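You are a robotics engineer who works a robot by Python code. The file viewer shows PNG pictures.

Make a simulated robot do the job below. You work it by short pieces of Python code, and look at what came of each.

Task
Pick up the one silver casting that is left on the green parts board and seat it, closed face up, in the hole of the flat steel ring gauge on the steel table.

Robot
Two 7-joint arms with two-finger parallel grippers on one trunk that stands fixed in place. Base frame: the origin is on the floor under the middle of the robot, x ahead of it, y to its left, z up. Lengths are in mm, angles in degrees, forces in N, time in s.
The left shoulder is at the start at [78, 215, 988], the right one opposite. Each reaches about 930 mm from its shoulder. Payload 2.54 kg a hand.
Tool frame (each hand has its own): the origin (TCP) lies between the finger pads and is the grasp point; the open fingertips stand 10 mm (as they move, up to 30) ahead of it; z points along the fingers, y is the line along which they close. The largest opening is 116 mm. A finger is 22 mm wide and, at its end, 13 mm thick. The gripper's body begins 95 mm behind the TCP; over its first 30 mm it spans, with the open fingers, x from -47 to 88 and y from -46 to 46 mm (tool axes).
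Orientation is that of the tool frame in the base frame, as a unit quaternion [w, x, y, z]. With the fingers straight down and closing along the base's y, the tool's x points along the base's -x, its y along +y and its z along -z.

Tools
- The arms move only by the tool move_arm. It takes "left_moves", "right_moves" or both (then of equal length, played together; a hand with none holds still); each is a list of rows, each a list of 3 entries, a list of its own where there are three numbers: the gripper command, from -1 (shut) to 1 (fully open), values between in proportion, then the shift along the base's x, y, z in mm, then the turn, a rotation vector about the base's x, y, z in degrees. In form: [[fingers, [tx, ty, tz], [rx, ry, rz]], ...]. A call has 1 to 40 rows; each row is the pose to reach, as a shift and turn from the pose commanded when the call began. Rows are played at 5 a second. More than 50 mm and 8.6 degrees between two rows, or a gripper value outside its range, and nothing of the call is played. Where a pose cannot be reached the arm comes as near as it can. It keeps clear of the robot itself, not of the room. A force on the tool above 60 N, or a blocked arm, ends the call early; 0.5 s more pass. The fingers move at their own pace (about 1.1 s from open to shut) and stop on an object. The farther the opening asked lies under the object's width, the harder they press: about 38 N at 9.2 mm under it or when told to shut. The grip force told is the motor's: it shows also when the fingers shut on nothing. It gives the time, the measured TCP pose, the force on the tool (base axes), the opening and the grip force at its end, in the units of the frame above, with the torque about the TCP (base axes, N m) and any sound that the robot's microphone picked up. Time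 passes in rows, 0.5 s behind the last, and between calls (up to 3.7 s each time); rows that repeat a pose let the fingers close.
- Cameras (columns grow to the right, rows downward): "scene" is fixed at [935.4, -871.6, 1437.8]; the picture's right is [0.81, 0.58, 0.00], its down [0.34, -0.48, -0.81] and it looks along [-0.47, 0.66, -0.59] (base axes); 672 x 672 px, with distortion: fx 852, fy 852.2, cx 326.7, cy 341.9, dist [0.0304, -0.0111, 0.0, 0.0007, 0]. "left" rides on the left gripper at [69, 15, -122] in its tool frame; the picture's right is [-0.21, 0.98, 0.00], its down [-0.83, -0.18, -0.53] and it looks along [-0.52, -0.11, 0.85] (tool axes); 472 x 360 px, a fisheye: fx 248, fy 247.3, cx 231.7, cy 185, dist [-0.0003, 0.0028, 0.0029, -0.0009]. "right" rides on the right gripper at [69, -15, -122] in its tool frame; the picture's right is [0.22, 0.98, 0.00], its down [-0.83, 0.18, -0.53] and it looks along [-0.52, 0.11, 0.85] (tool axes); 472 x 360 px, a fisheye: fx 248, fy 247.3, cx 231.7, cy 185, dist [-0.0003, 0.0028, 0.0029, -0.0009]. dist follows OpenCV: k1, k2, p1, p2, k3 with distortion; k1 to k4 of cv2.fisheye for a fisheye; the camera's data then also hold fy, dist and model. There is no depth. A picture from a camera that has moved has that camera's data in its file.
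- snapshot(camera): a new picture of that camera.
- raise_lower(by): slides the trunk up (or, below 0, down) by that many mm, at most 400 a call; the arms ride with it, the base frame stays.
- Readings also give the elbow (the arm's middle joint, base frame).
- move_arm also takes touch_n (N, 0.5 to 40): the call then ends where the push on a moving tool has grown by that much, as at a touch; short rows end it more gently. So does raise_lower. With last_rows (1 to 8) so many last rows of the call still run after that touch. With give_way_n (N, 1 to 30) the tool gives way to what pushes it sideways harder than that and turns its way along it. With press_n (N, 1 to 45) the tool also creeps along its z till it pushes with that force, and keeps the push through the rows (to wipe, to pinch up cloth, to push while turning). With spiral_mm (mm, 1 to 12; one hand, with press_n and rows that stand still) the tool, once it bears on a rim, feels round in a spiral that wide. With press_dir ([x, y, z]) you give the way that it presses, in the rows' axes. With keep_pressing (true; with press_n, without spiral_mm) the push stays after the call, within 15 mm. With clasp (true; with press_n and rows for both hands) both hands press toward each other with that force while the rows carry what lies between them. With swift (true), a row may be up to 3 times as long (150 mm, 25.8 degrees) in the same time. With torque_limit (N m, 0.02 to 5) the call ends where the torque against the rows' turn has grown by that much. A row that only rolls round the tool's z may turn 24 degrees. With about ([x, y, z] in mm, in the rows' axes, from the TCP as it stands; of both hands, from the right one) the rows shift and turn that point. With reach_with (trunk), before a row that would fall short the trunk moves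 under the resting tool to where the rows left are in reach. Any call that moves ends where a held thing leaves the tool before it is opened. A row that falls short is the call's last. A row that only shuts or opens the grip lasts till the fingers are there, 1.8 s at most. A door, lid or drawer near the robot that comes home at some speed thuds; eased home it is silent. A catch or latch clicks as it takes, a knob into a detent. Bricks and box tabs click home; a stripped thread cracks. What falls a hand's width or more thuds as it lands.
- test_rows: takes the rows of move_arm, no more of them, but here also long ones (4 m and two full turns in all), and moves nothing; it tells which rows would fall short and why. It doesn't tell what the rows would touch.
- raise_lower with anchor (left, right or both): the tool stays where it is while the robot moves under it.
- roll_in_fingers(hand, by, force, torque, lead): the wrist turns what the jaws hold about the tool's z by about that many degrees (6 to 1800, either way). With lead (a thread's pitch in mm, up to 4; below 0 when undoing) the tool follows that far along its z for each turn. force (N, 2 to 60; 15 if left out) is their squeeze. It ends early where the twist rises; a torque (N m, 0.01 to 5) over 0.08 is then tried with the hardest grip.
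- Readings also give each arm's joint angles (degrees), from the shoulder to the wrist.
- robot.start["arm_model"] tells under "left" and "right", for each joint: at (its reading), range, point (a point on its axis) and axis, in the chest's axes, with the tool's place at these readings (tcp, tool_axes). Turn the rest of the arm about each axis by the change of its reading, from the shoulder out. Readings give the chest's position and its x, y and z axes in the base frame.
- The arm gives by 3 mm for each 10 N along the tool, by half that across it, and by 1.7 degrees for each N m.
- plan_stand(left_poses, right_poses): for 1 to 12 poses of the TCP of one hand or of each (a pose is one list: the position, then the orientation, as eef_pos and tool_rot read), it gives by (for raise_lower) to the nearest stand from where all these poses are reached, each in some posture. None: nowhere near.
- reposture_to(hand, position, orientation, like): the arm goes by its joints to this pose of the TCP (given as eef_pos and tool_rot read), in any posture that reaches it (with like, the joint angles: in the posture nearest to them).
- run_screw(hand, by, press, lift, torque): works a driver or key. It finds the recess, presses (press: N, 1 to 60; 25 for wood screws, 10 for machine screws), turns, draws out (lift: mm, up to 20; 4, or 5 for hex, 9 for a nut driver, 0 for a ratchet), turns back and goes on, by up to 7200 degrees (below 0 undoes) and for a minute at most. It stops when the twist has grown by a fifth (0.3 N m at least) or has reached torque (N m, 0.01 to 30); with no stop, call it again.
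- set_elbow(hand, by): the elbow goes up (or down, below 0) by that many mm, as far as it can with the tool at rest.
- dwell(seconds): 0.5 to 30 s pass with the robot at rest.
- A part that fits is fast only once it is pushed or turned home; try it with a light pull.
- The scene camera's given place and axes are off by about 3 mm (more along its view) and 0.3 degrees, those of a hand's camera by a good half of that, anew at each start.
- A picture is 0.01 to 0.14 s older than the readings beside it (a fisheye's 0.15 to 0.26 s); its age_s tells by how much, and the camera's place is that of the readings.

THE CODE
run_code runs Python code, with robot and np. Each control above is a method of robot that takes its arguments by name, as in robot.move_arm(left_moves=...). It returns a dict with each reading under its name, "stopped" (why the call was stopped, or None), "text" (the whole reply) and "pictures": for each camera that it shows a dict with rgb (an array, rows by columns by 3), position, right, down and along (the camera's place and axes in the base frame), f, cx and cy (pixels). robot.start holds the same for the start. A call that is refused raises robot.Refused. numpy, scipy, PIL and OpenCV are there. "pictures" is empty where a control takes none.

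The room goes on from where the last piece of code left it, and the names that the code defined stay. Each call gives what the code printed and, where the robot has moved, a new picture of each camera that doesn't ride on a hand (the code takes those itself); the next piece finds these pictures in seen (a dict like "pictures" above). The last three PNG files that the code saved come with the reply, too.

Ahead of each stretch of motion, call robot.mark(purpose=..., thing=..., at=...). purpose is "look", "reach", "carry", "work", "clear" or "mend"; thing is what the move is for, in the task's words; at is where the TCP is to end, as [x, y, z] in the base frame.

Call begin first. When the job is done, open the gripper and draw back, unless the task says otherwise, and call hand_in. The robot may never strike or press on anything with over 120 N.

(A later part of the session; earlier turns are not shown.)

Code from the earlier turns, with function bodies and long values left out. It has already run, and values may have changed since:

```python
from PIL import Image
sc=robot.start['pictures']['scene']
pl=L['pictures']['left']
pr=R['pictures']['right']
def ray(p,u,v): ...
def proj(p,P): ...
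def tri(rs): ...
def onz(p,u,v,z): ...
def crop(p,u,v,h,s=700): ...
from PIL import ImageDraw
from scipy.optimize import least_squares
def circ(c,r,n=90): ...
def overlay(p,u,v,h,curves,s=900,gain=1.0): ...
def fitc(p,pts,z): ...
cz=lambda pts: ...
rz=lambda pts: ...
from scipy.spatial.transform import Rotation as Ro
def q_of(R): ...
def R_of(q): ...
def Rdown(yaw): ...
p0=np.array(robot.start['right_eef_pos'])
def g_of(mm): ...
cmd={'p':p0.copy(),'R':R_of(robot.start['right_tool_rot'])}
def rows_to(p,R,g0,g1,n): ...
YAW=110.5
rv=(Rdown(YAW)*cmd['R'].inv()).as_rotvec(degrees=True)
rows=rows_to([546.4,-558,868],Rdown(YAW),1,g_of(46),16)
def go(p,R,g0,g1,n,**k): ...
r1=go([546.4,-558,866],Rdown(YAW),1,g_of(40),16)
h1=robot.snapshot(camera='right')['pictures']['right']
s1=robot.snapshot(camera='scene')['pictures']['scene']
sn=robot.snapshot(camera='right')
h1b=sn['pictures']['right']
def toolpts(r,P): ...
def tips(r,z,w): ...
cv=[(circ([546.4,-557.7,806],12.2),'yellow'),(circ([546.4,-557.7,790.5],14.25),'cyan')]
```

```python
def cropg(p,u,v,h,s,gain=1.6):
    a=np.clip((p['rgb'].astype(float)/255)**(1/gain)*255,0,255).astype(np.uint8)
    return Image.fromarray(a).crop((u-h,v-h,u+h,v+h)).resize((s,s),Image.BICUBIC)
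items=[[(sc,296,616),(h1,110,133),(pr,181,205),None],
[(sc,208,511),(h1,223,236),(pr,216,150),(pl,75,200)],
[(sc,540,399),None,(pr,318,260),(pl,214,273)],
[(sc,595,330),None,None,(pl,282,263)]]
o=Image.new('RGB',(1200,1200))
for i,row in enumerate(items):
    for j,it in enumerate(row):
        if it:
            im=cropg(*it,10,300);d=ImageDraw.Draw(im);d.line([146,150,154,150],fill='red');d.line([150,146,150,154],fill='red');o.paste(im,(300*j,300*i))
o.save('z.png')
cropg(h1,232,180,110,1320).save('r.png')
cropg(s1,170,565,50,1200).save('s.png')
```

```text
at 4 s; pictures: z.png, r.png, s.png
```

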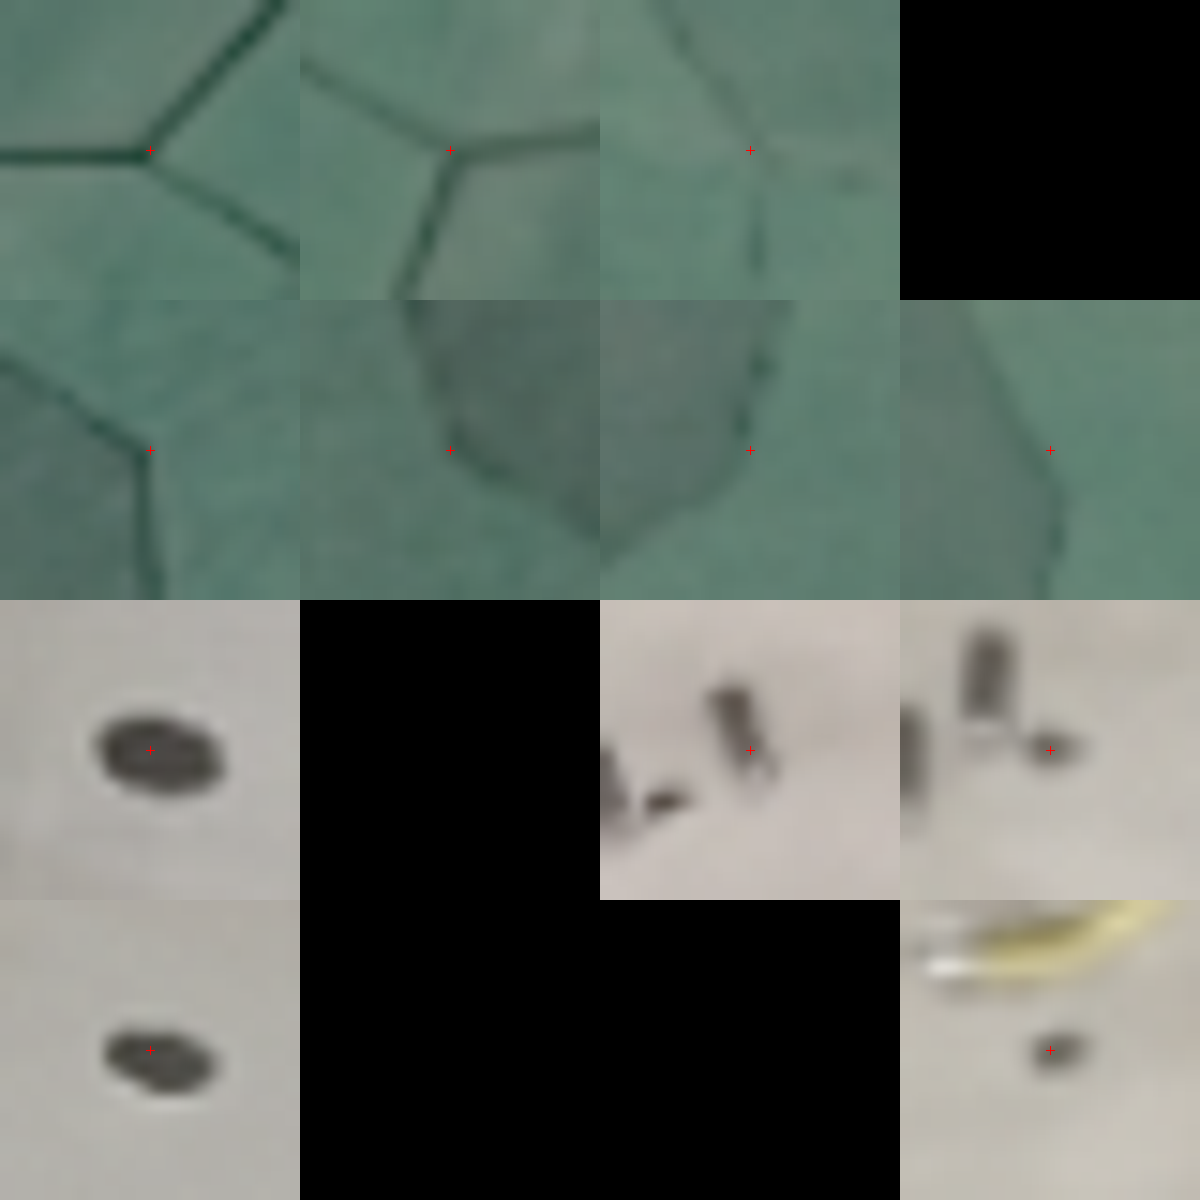

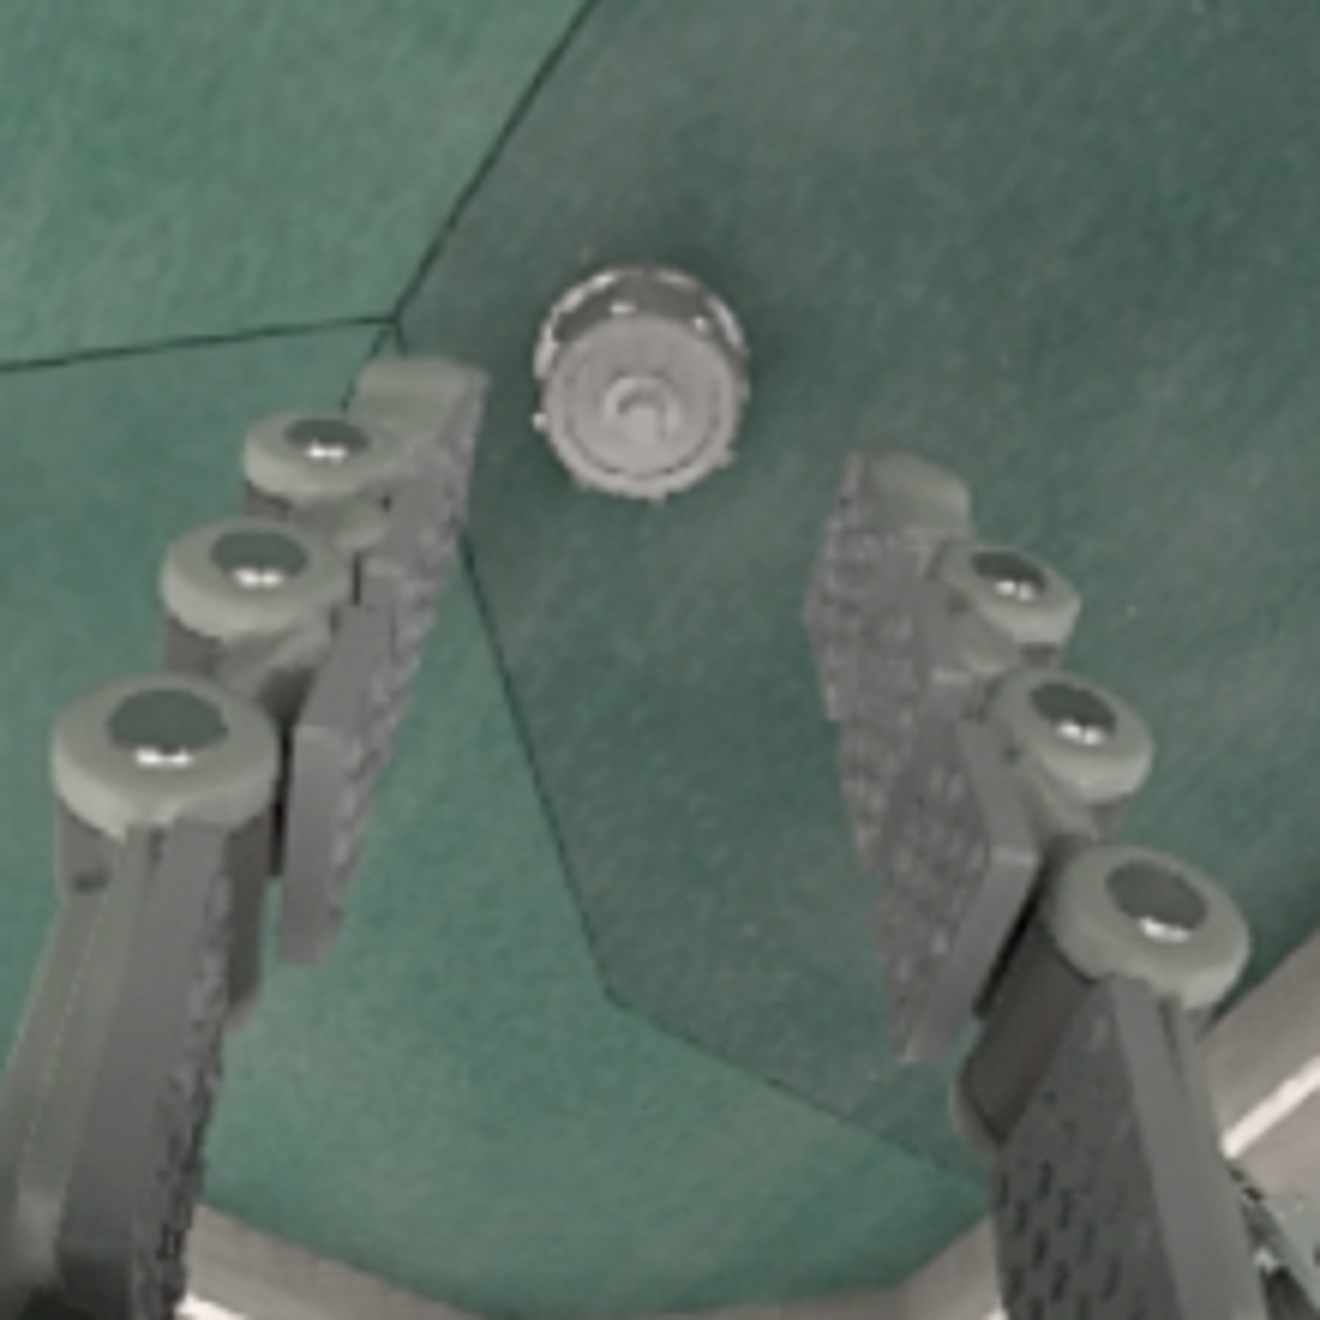

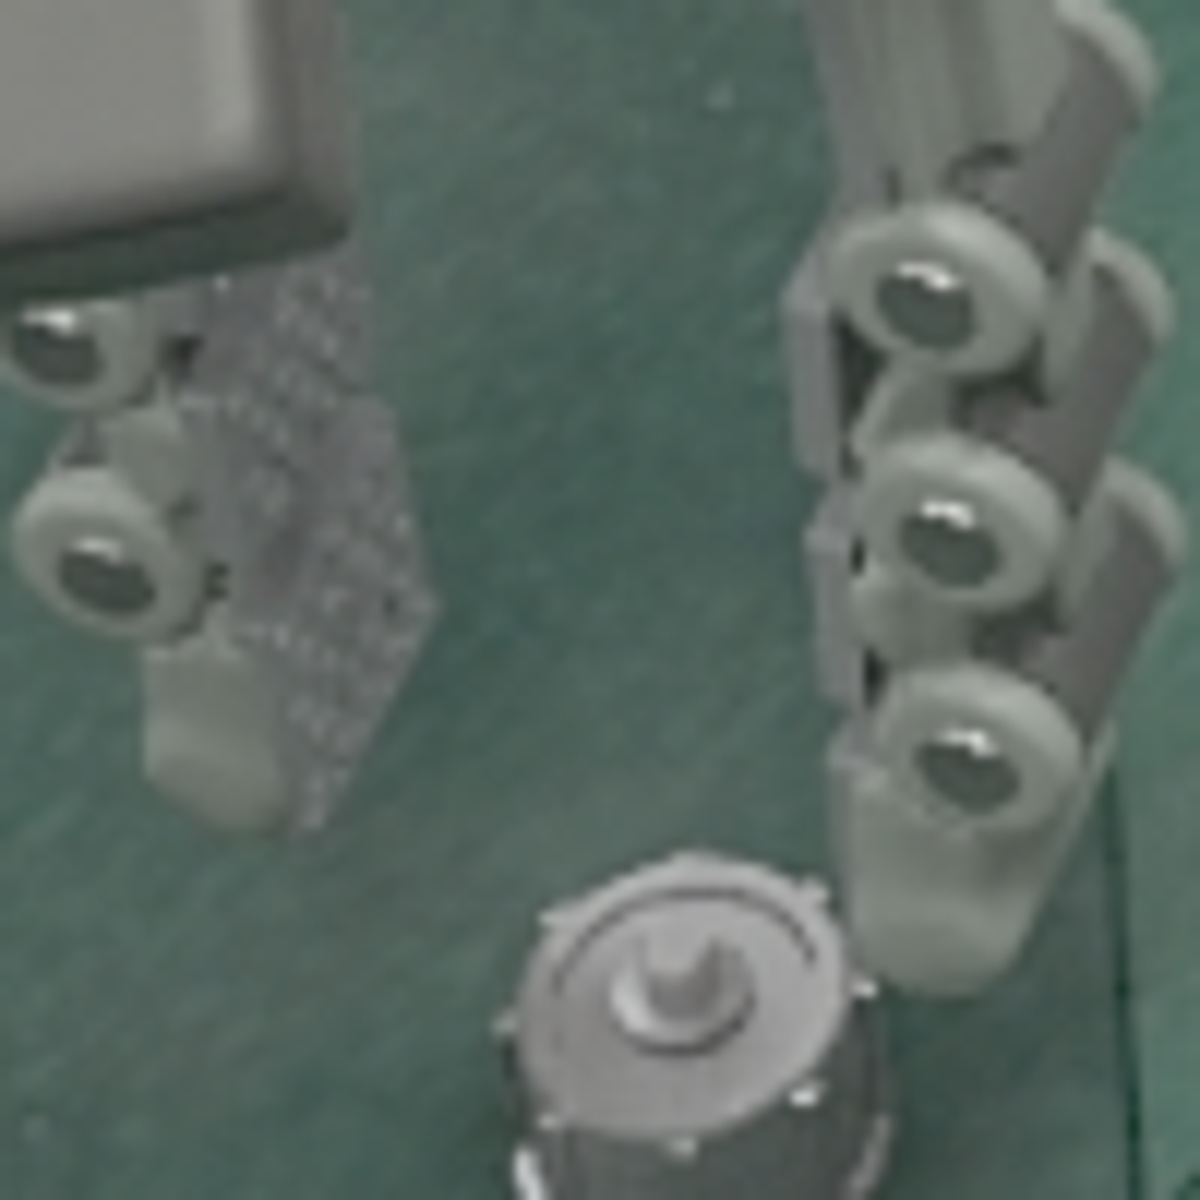

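```python
def adj(p,x):
    # x: 3 shifts + 3 turns (deg) in the camera's own axes
    Rm=np.array([p['right'],p['down'],p['along']]).T
    U,_,Vt=np.linalg.svd(Rm);Rm=U@Vt
    q=dict(p);q['position']=np.array(p['position'])+Rm@x[:3]
    Rn=Rm@Ro.from_rotvec(x[3:6],degrees=True).as_matrix()
    q['right'],q['down'],q['along']=Rn.T;return q
hz=lambda x,y:(122+x/6-.5,70+y/6-.5)
sz=lambda x,y:(120+x/12-.5,515+y/12-.5)
tz=lambda u,v,x,y:(u+(x%300-150)/15-.5,v+(y%300-150)/15-.5)
cams={'sc':(sc,0),'h1':(h1,1),'pr':(pr,1),'pl':(pl,2)}
world={
 'cast':[('sc',proj(sc,[546.4,-557.7,806])[0]),('h1',hz(640,404)),('pr',(158.4,172.1)),('pl',(57.7,230.1))],
 'A':[('sc',(214.8,617.8)),('h1',hz(396,320)),('pr',(165.5,181.2)),('pl',(70.4,234.5))],
 'B':[('sc',tz(296,616,143,156)),('h1',tz(110,133,457,157)),('pr',tz(181,205,762,155))],
 'C':[('sc',tz(208,511,142,452)),('h1',hz(611,995)),('pr',tz(216,150,735,478)),('pl',tz(75,200,1064,495))],
 'hole1':[('sc',tz(540,399,160,756)),('pr',tz(318,260,667,802)),('pl',tz(214,273,1052,748))],
 'hole2':[('sc',tz(595,330,160,1061)),('pl',tz(282,263,1059,1051))],
 'ring':[('sc',proj(sc,[745.4,-269.1,853])[0]),('pr',(247+360/17.5-.5,249+375/17.5-.5)),('pl',(155+355/17.5-.5,266+372/17.5-.5))]}
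tool={
 'rv1':[('h1',r1,-1,hz(327,438)),('h1',r1,1,hz(1008,574)),('sc',r1,-1,sz(966,773)),('sc',r1,1,sz(105,577))],
 'rv2':[('h1',r1,-1,hz(258,561)),('h1',r1,1,hz(1072,712)),('sc',r1,-1,sz(950,543)),('sc',r1,1,sz(55,345))],
 'rv3':[('h1',r1,-1,hz(168,724)),('h1',r1,1,hz(1155,898)),('sc',r1,-1,sz(925,303))],
 'cp':[('h1',r1,-1,hz(490,373)),('h1',r1,1,hz(852,451)),('sc',r1,1,sz(322,826))],
 'cm':[('h1',r1,1,hz(802,612)),('sc',r1,1,sz(440,603))]}
def solve(verbose=True):
    wn=list(world);tn=list(tool)
    X0=[tri([ray(cams[c][0],*uv) for c,uv in world[k]])[0] for k in wn]
    T0=[[10,25,10] for k in tn]
    x0=np.r_[np.zeros(18),np.ravel(X0),np.ravel(T0)]
    sig=np.r_[2,2,3.5,.2,.2,.2,[1.1,1.1,1.8,.12,.12,.12]*2]
    def f(x):
        C={k:adj(p,x[6*i:6*i+6]) for k,(p,i) in cams.items()}
        W=dict(zip(wn,x[18:18+3*len(wn)].reshape(-1,3)));T=dict(zip(tn,x[18+3*len(wn):].reshape(-1,3)))
        res=list(x[:18]/sig)
        for k in wn:
            for c,uv in world[k]: res+=list((proj(C[c],W[k])[0]-uv)/0.35)
        for k in tn:
            for c,r,s,uv in tool[k]: res+=list((proj(C[c],toolpts(r,T[k]*[1,s,1]))[0]-uv)/0.35)
        res+=[(T['cp'][0]+T['cm'][0])/.2,(T['cp'][1]-T['cm'][1])/.2,(T['cp'][2]-T['cm'][2])/.2,(T['cp'][0]-11)/.4,(T['cp'][1]-20.2)/.4]
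        res+=[(W['A'][2]-W['B'][2])/.2,(W['A'][2]-W['C'][2])/.2,(W['hole1'][2]-W['hole2'][2])/.2]
        f.o=(C,W,T);return np.array(res)
    r=least_squares(f,x0,loss='soft_l1');f(r.x);C,W,T=f.o
    sd=np.sqrt(np.diag(np.linalg.inv(r.jac.T@r.jac)))
    if verbose:
        print('rms',np.sqrt((r.fun**2).mean()),'max',np.abs(r.fun).max());print(r.x[:18].reshape(3,6))
        for i,k in enumerate(wn): print(k,W[k],sd[18+3*i:21+3*i])
        for i,k in enumerate(tn): print(k,T[k],sd[18+3*len(wn)+3*i:][:3])
    return r.x[:18].reshape(3,6),W,T
E,W,T=solve()
```

```text
rms 0.9670816520046532 max 4.794776303163398
[[ 1.87 -1.82 -3.08  0.18  0.09 -0.07]
 [-0.85 -1.92  0.54 -0.58  0.28 -0.13]
 [-0.01  0.9   0.56 -0.11 -0.01 -0.07]]
cast [ 550.27 -556.75  812.78] [0.44 0.55 2.04]
A [ 581.3  -543.05  793.58] [0.41 0.47 1.95]
B [ 638.28 -499.59  793.58] [0.53 0.53 1.95]
C [ 489.18 -451.81  793.54] [0.54 0.6  1.95]
hole1 [ 711.71 -155.48  849.32] [1.12 1.16 2.05]
hole2 [711.37   3.85 849.3 ] [1.38 1.55 2.06]
ring [ 747.7  -266.68  858.17] [1.03 1.07 1.99]
rv1 [11.51 32.66  2.51] [0.58 0.27 1.93]
rv2 [ 11.39  33.37 -21.35] [0.6  0.25 1.81]
rv3 [ 11.95  33.79 -45.48] [0.64 0.27 1.73]
cp [10.56 20.03 27.28] [0.2  0.25 2.14]
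cm [-10.51  20.08  27.3 ] [0.21 0.29 2.14]
at 4 s; pictures: none, as the robot has not moved
```

```python
def solve2(cams,world,tool,verbose=True,extra=None):
    # cams: name -> (picture, mount index, reading or None); each reading has its own small pose error
    wn=list(world);tn=list(tool)
    rs=[]
    for k,(p,i,r) in cams.items():
        if r is not None and not any(r is q for q in rs): rs.append(r)
    idx=lambda r:[i for i,q in enumerate(rs) if q is r][0]
    nr=len(rs);n0=18+6*nr
    X0=[tri([ray(cams[c][0],*uv) for c,uv in world[k]])[0] for k in wn]
    x0=np.r_[np.zeros(n0),np.ravel(X0),np.ravel([[10,25,10] for k in tn])]
    sig=np.r_[2,2,3.5,.2,.2,.2,[1.1,1.1,1.8,.15,.15,.15]*2,[.7,.7,.7,.15,.15,.15]*nr]
    def f(x):
        pe=x[18:n0].reshape(-1,6)
        def mv(r,P):
            e=pe[idx(r)];o=np.array(r['right_eef_pos']);return Ro.from_rotvec(e[3:],degrees=True).apply(P-o)+o+e[:3]
        C={}
        for k,(p,i,r) in cams.items():
            q=adj(p,x[6*i:6*i+6])
            if r is not None:
                q['position']=mv(r,q['position']);Re=Ro.from_rotvec(pe[idx(r)][3:],degrees=True)
                for a in ('right','down','along'): q[a]=Re.apply(q[a])
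            C[k]=q
        W=dict(zip(wn,x[n0:n0+3*len(wn)].reshape(-1,3)));T=dict(zip(tn,x[n0+3*len(wn):].reshape(-1,3)))
        res=list(x[:n0]/sig);lab=['prior%d'%i for i in range(n0)]
        for k in wn:
            for c,uv in world[k]: res+=list((proj(C[c],W[k])[0]-uv)/0.35);lab+=[k+c+'u',k+c+'v']
        for k in tn:
            for c,r,s,uv in tool[k]: res+=list((proj(C[c],mv(r,toolpts(r,T[k]*[1,s,1])))[0]-uv)/0.35);lab+=[k+c+str(s)+'u',k+c+str(s)+'v']
        res+=[(T['cp'][0]+T['cm'][0])/.2,(T['cp'][1]-T['cm'][1])/.2,(T['cp'][2]-T['cm'][2])/.2,(T['cp'][0]-11)/.4,(T['cp'][1]-20.2)/.4]
        res+=[(W['A'][2]-W['B'][2])/.2,(W['A'][2]-W['C'][2])/.2,(W['hole1'][2]-W['hole2'][2])/.2]
        if extra: res+=extra(C,W,T)
        lab+=['c']*(len(res)-len(lab))
        f.o=(C,W,T,lab,mv);return np.array(res)
    r=least_squares(f,x0,loss='soft_l1');f(r.x);C,W,T,lab,mv=f.o
    if verbose:
        print('rms',np.sqrt((r.fun**2).mean()),[(l,round(float(v),1)) for l,v in zip(lab,r.fun) if abs(v)>1.6]);print(r.x[:n0].reshape(-1,6))
        for k in wn: print(k,W[k])
        for k in tn: print(k,T[k])
    return C,W,T,mv,r.x[:n0].reshape(-1,6)
r0=robot.start
cams={'sc':(sc,0,None),'h1':(h1,1,r1),'pr':(pr,1,r0),'pl':(pl,2,None)}
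C,W,T,mv,E=solve2(cams,world,tool)
print('tips',mv(r1,toolpts(r1,[0,0,T['cp'][2]])))
Rm=np.array([h1['right'],h1['down'],h1['along']]);Rt=R_of(r1['right_tool_rot'])
print(Rt.inv().apply(h1['position']-np.array(r1['right_eef_pos'])),Rt.inv().apply(Rm)*100)
Rm=np.array([pr['right'],pr['down'],pr['along']]);Rt=R_of(r0['right_tool_rot'])
print(Rt.inv().apply(pr['position']-np.array(r0['right_eef_pos'])),Rt.inv().apply(Rm)*100)
```

```text
rms 0.754130819323539 [('prior9', -2.8), ('Aplv', -2.2), ('Bpru', 2.3), ('Ch1v', 3.0)]
[[ 0.69 -1.62 -3.53  0.2   0.12 -0.08]
 [-0.5  -1.48  0.47 -0.42  0.1  -0.07]
 [ 0.05  0.49  0.25 -0.09 -0.03 -0.1 ]
 [-0.74 -0.57 -0.14  0.2   0.09 -0.02]
 [ 0.3   0.5  -0.12  0.05 -0.03  0.21]]
cast [ 549.7  -557.12  812.71]
A [ 580.82 -543.51  793.65]
B [ 637.88 -500.13  793.67]
C [ 488.81 -452.08  793.6 ]
hole1 [ 711.19 -155.41  849.09]
hole2 [710.93   4.1  849.08]
ring [ 747.09 -266.5   857.64]
rv1 [11.28 32.74  2.8 ]
rv2 [ 11.14  33.42 -21.23]
rv3 [ 11.74  33.83 -45.5 ]
cp [10.54 19.98 27.34]
cm [-10.52  19.98  27.36]
tips [ 547.7  -556.9   836.92]
[  67.81  -13.41 -122.56] [[ 21.43  97.67   0.12]
 [-82.48  18.16 -53.54]
 [-52.32  11.37  84.47]]
[  69.6   -14.54 -122.17] [[ 21.57  97.65   0.06]
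 [-82.57  18.27 -53.37]
 [-52.12  11.46  84.57]]
at 4 s; pictures: none, as the robot has not moved
```

```python
def camR(p):
    U,_,Vt=np.linalg.svd(np.array([p['right'],p['down'],p['along']]).T);return Ro.from_matrix(U@Vt)
Rt0=R_of(r0['right_tool_rot']);Rmount=Rt0.inv()*camR(pr);pm=Rt0.inv().apply(pr['position']-np.array(r0['right_eef_pos']))
def pose_from(p):
    Rt=camR(p)*Rmount.inv();return {'right_eef_pos':p['position']-Rt.apply(pm),'right_tool_rot':q_of(Rt)}
r1s=pose_from(h1);print(r1s['right_eef_pos'],(R_of(r1s['right_tool_rot'])*Rdown(YAW).inv()).as_rotvec(degrees=True))
tool={k:[(c,r1s,s,uv) for c,r,s,uv in v] for k,v in tool.items()}
cams={'sc':(sc,0,None),'h1':(h1,1,r1s),'pr':(pr,1,r0),'pl':(pl,2,None)}
C,W,T,mv,E=solve2(cams,world,tool)
print('tips',mv(r1s,toolpts(r1s,[0,0,T['cp'][2]])))
cx,cy,ct=W['cast'];zb=W['A'][2]
cv=[(circ([cx,cy,ct],12.1),'yellow'),(circ([cx,cy,zb],14.2),'cyan'),(circ([cx,cy,zb+2],14.2),'magenta')]
o=Image.new('RGB',(1500,750));o.paste(overlay(C['h1'],228,134,25,cv,750,1.5),(0,0));o.paste(overlay(C['sc'],178,604,25,cv,750,1.8),(750,0));o.save('z.png')
```

```text
[ 546.81 -554.72  864.93] [-0.14  0.07  0.04]
rms 0.7233593850273192 [('prior9', -2.1), ('prior21', 1.7), ('Aplv', -2.3), ('Bpru', 2.2), ('Ch1v', 3.0), ('rv2h1-1v', -1.7)]
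[[ 0.71 -1.97 -1.42  0.18  0.13 -0.04]
 [ 0.12  0.03  1.99 -0.31  0.08 -0.02]
 [ 0.04  0.36  0.67 -0.06 -0.02 -0.09]
 [-0.12 -0.62 -0.02  0.25  0.06 -0.05]
 [-0.08  0.46 -0.14  0.08  0.04  0.21]]
cast [ 549.02 -556.09  812.57]
A [ 580.11 -542.52  793.46]
B [ 637.14 -499.25  793.46]
C [ 488.43 -451.25  793.43]
hole1 [ 710.64 -155.19  848.72]
hole2 [710.46   4.06 848.7 ]
ring [ 746.39 -266.11  857.27]
rv1 [11.47 32.84  4.31]
rv2 [ 11.23  33.53 -19.74]
rv3 [ 11.74  33.95 -44.13]
cp [10.59 20.12 29.35]
cm [-10.53  20.14  29.37]
tips [ 546.62 -555.28  835.56]
at 4 s; pictures: z.png
```

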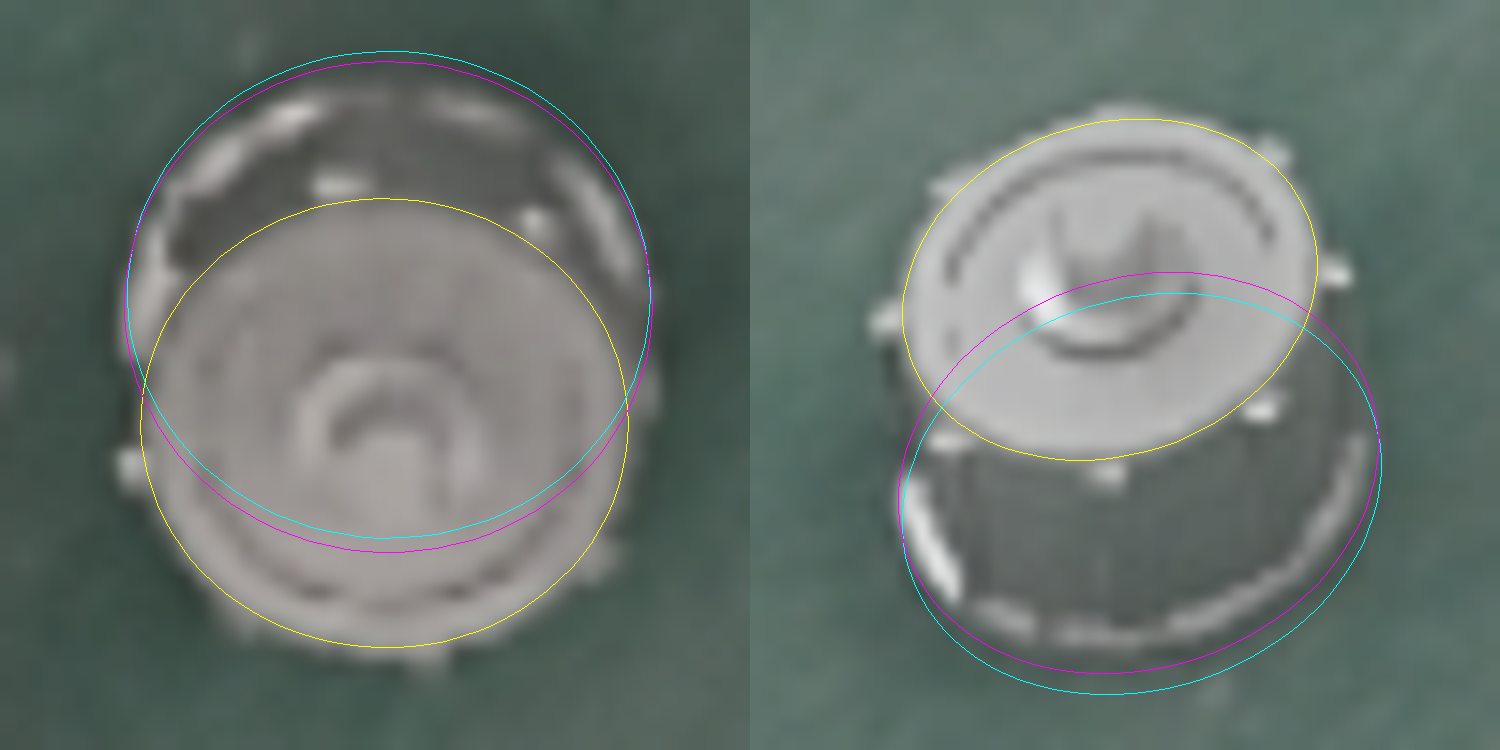

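```python
robot.mark(purpose='reach',thing='silver casting',at=[548.8,-558,835.5])
r2=go(cmd['p']+[2.4,-0.5,-30.3],Rdown(YAW),g_of(40),g_of(36),5)
h2=robot.snapshot(camera='right')['pictures']['right'];s2=robot.snapshot(camera='scene')['pictures']['scene']
r2s=pose_from(h2);print(r2s['right_eef_pos'],(R_of(r2s['right_tool_rot'])*Rdown(YAW).inv()).as_rotvec(degrees=True))
cropg(h2,232,180,110,1320).save('r.png')
cropg(s2,175,590,50,1200).save('s.png')
```

```text
clock: 5.1
left_eef_pos: [333.2, -29.7, 1086.2]
left_tool_rot: [0.0, -0.001, 1.0, -0.001]
left_contact_force: [0.0, -0.4, 0.2]
left_ft_torque: [0.01, -0.02, -0.03]
left_opening: 115.9
left_gripper_force: 0.0
left_joint angles: [123.9, 14.1, -67.9, 97.4, -50.5, 111.3, -82.1]
left_elbow: [359.0, 283.3, 1185.4]
right_eef_pos: [548.7, -559.0, 835.8]
right_tool_rot: [0.002, 0.822, -0.569, 0.001]
right_contact_force: [0.0, 0.8, 0.4]
right_ft_torque: [-0.02, -0.01, 0.02]
right_opening: 36.5
right_gripper_force: 0.0
right_joint angles: [115.3, 4.3, 112.3, 69.9, 57.2, 78.1, 3.8]
right_elbow: [393.3, -260.2, 1126.8]
right joints allow a turn about the tool's z of: [170.0, -200.0]
trunk travel left (down, up): [-225.0, 64.0]
chest position: [46.6, -0.8, 987.4]
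chest axes: [[1.0, 0.0, 0.0], [0.0, 1.0, 0.0], [0.0, 0.0, 1.0]]
[ 548.71 -557.75  836.03] [-0.28  0.14  0.08]
at 5 s; pictures: scene, r.png, s.png
```

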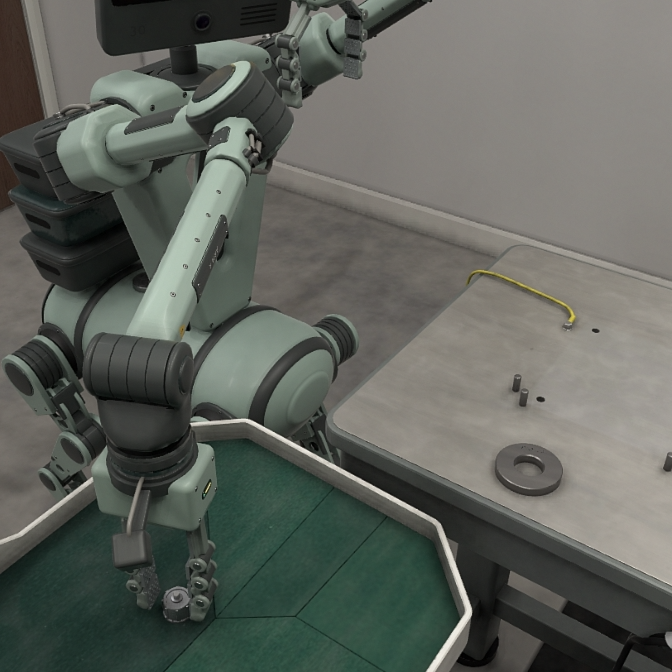

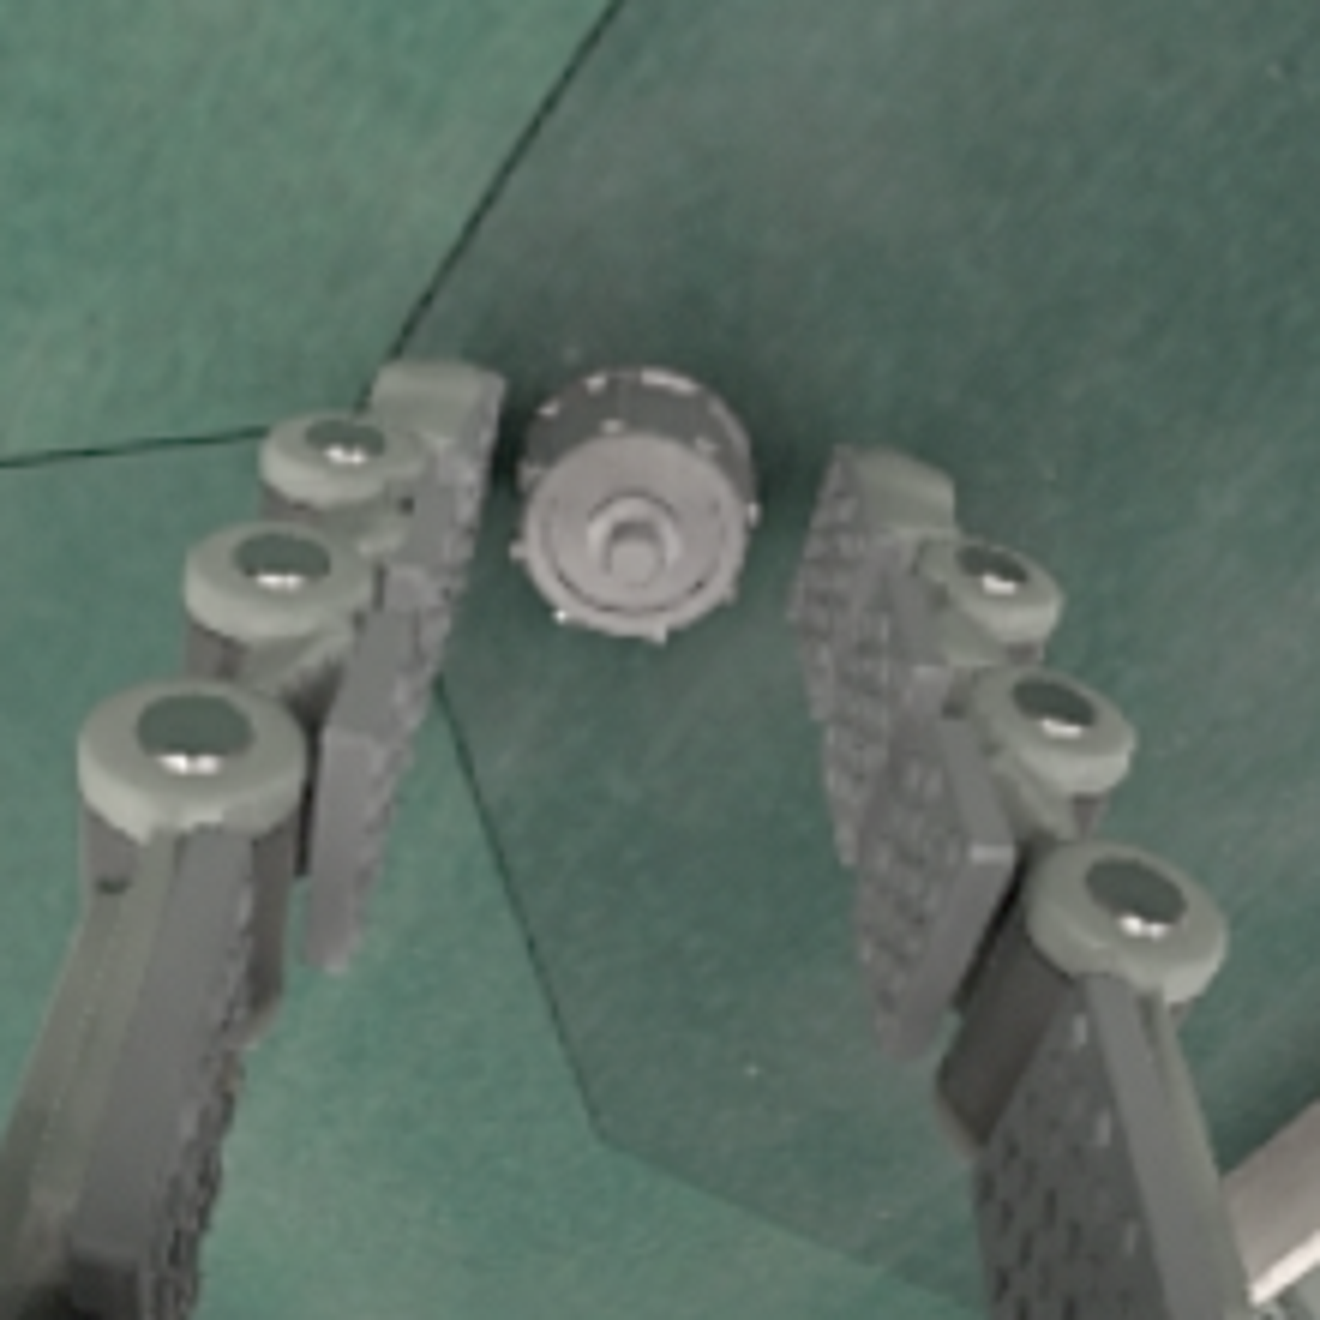

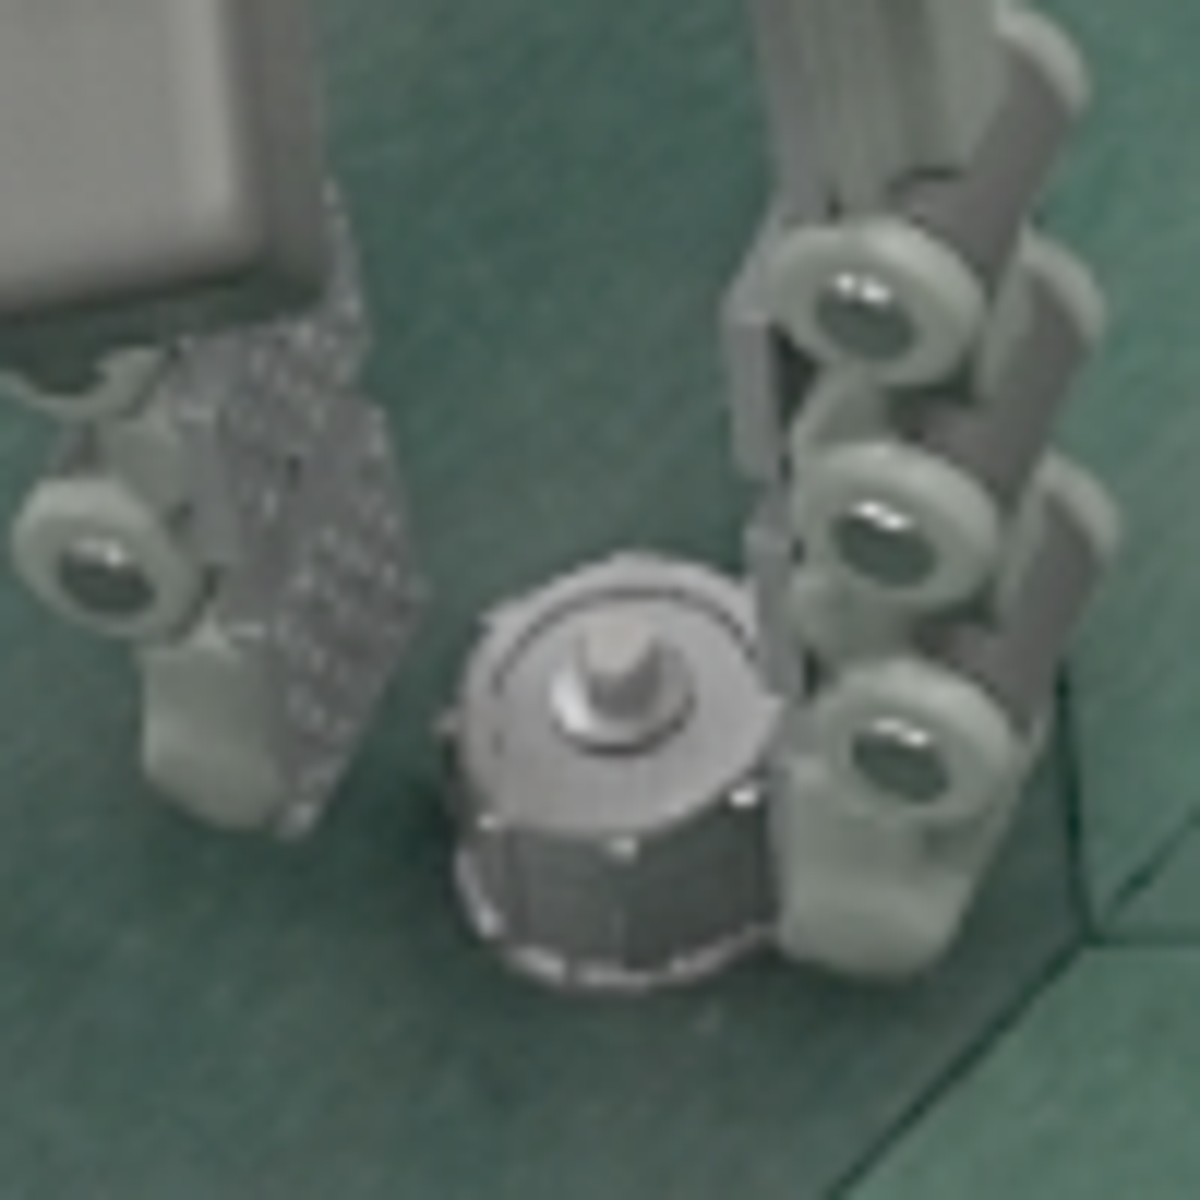

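```python
sz2=lambda x,y:(125+x/12-.5,540+y/12-.5)
world['cast'].append(('h2',hz(634,535)));world['C'].append(('h2',hz(599,1138)))
tool['rv1b']=[('h2',r2s,-1,hz(345,441)),('h2',r2s,1,hz(992,570)),('sc',r2s,-1,sz2(900,762)),('sc',r2s,1,sz2(105,577))]
tool['rv2b']=[('h2',r2s,-1,hz(281,564)),('h2',r2s,1,hz(1055,707)),('sc',r2s,-1,sz2(885,547))]
tool['rv3b']=[('h2',r2s,-1,hz(194,730)),('h2',r2s,1,hz(1135,894)),('sc',r2s,-1,sz2(866,312))]
tool['cpb']=[('h2',r2s,-1,hz(506,378)),('h2',r2s,1,hz(838,445)),('sc',r2s,1,sz2(303,835))]
cams['h2']=(h2,1,r2s)
ex=lambda C,W,T:[(T[k][0]-T[k+'b'][0])/.1 for k in ('rv1','rv2','rv3','cp')]+[(T[k][1]-T[k+'b'][1]-1.95)/.2 for k in ('rv1','rv2','rv3','cp')]+[(T[k][2]-T[k+'b'][2]+.3)/.3 for k in ('rv1','rv2','rv3','cp')]
C,W,T,mv,E=solve2(cams,world,tool,extra=ex)
tp=mv(r2s,toolpts(r2s,[0,0,T['cpb'][2]]));print('tips',tp,'cast-tips',W['cast']-tp,'tips over board',tp[2]-W['A'][2])
print('in tool',R_of(r2s['right_tool_rot']).inv().apply(W['cast']-tp))
```

```text
rms 0.7158339684709794 [('prior9', -2.0), ('prior21', 2.2), ('Aplv', -2.3), ('Bpru', 2.3), ('Ch1v', 2.6), ('rv3bsc-1v', 1.8)]
[[ 0.62 -1.52 -1.16  0.22  0.17 -0.02]
 [ 0.02  0.11  2.09 -0.29  0.11  0.02]
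 [ 0.23  0.38  0.61 -0.06  0.01 -0.07]
 [ 0.08 -0.19 -0.26  0.34  0.08 -0.08]
 [ 0.    0.59 -0.15  0.11  0.03  0.22]
 [-0.33 -0.49  0.26 -0.04 -0.02  0.07]]
cast [ 549.04 -555.61  812.33]
A [ 580.23 -541.99  793.21]
B [ 637.29 -498.77  793.22]
C [ 488.76 -450.71  793.18]
hole1 [ 711.01 -154.77  848.68]
hole2 [710.91   4.59 848.67]
ring [ 746.7  -265.72  857.17]
rv1 [11.53 32.78  3.92]
rv2 [ 11.28  33.49 -19.98]
rv3 [ 11.65  33.97 -44.14]
cp [10.63 20.16 29.3 ]
cm [-10.57  20.16  29.33]
rv1b [11.51 30.92  3.97]
rv2b [ 11.29  31.69 -19.82]
rv3b [ 11.64  32.21 -44.08]
cpb [10.65 18.35 29.62]
tips [ 548.32 -558.41  806.67] cast-tips [0.72 2.8  5.65] tips over board 13.458920043026637
in tool [-2.35 -1.63 -5.67]
at 5 s; pictures: none, as the robot has not moved
```

```python
robot.mark(purpose='reach',thing='silver casting',at=[549.5,-555.9,833.7])
d=[0.7,2.6,-2.0];GH=g_of(19.5)
rows=[[g_of(36),[x*.7 for x in d],[0,0,0]],[g_of(33),d,[0,0,0]],[g_of(29),d,[0,0,0]],[g_of(24),d,[0,0,0]],[GH,d,[0,0,0]],[GH,d,[0,0,0]]]
r3=robot.move_arm(right_moves=rows);cmd['p']=cmd['p']+d;print(r3['text'])
h3=robot.snapshot(camera='right')['pictures']['right'];s3=robot.snapshot(camera='scene')['pictures']['scene']
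r3s=pose_from(h3);print(r3s['right_eef_pos'],(R_of(r3s['right_tool_rot'])*Rdown(YAW).inv()).as_rotvec(degrees=True))
cropg(h3,232,180,110,1320).save('r.png')
cropg(s3,175,590,50,1200).save('s.png')
```

```text
clock: 6.8
left_eef_pos: [333.3, -29.7, 1086.1]
left_tool_rot: [0.0, -0.001, 1.0, -0.001]
left_contact_force: [-0.7, 1.2, -0.3]
left_mean force: [0.31, 0.45, 0.18]
left_ft_torque: [0.03, -0.02, -0.05]
left_opening: 115.9
left_gripper_force: 0.0
left_joint angles: [123.9, 14.1, -67.9, 97.4, -50.5, 111.3, -82.1]
left_elbow: [359.0, 283.3, 1185.4]
right_eef_pos: [550.4, -556.5, 833.3]
right_tool_rot: [0.002, 0.822, -0.569, 0.001]
right_contact_force: [0.1, -0.2, 0.4]
right_mean force: [-0.28, 0.14, 0.02]
right_ft_torque: [0.01, -0.02, -0.01]
right_opening: 26.9
right_gripper_force: 9.9
right_joint angles: [115.3, 3.7, 112.4, 70.4, 57.4, 77.9, 3.9]
right_elbow: [393.1, -256.0, 1128.9]
right joints allow a turn about the tool's z of: [170.0, -200.0]
trunk travel left (down, up): [-223.0, 66.0]
chest position: [46.6, -0.8, 987.4]
chest axes: [[1.0, 0.0, 0.0], [0.0, 1.0, 0.0], [0.0, 0.0, 1.0]]
stopped in row 4 (right hand): the held thing left the tool; the commanded pose is now the measured one
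[ 550.77 -553.92  833.07] [-0.21  0.09 -0.05]
at 7 s; pictures: scene, r.png, s.png
```

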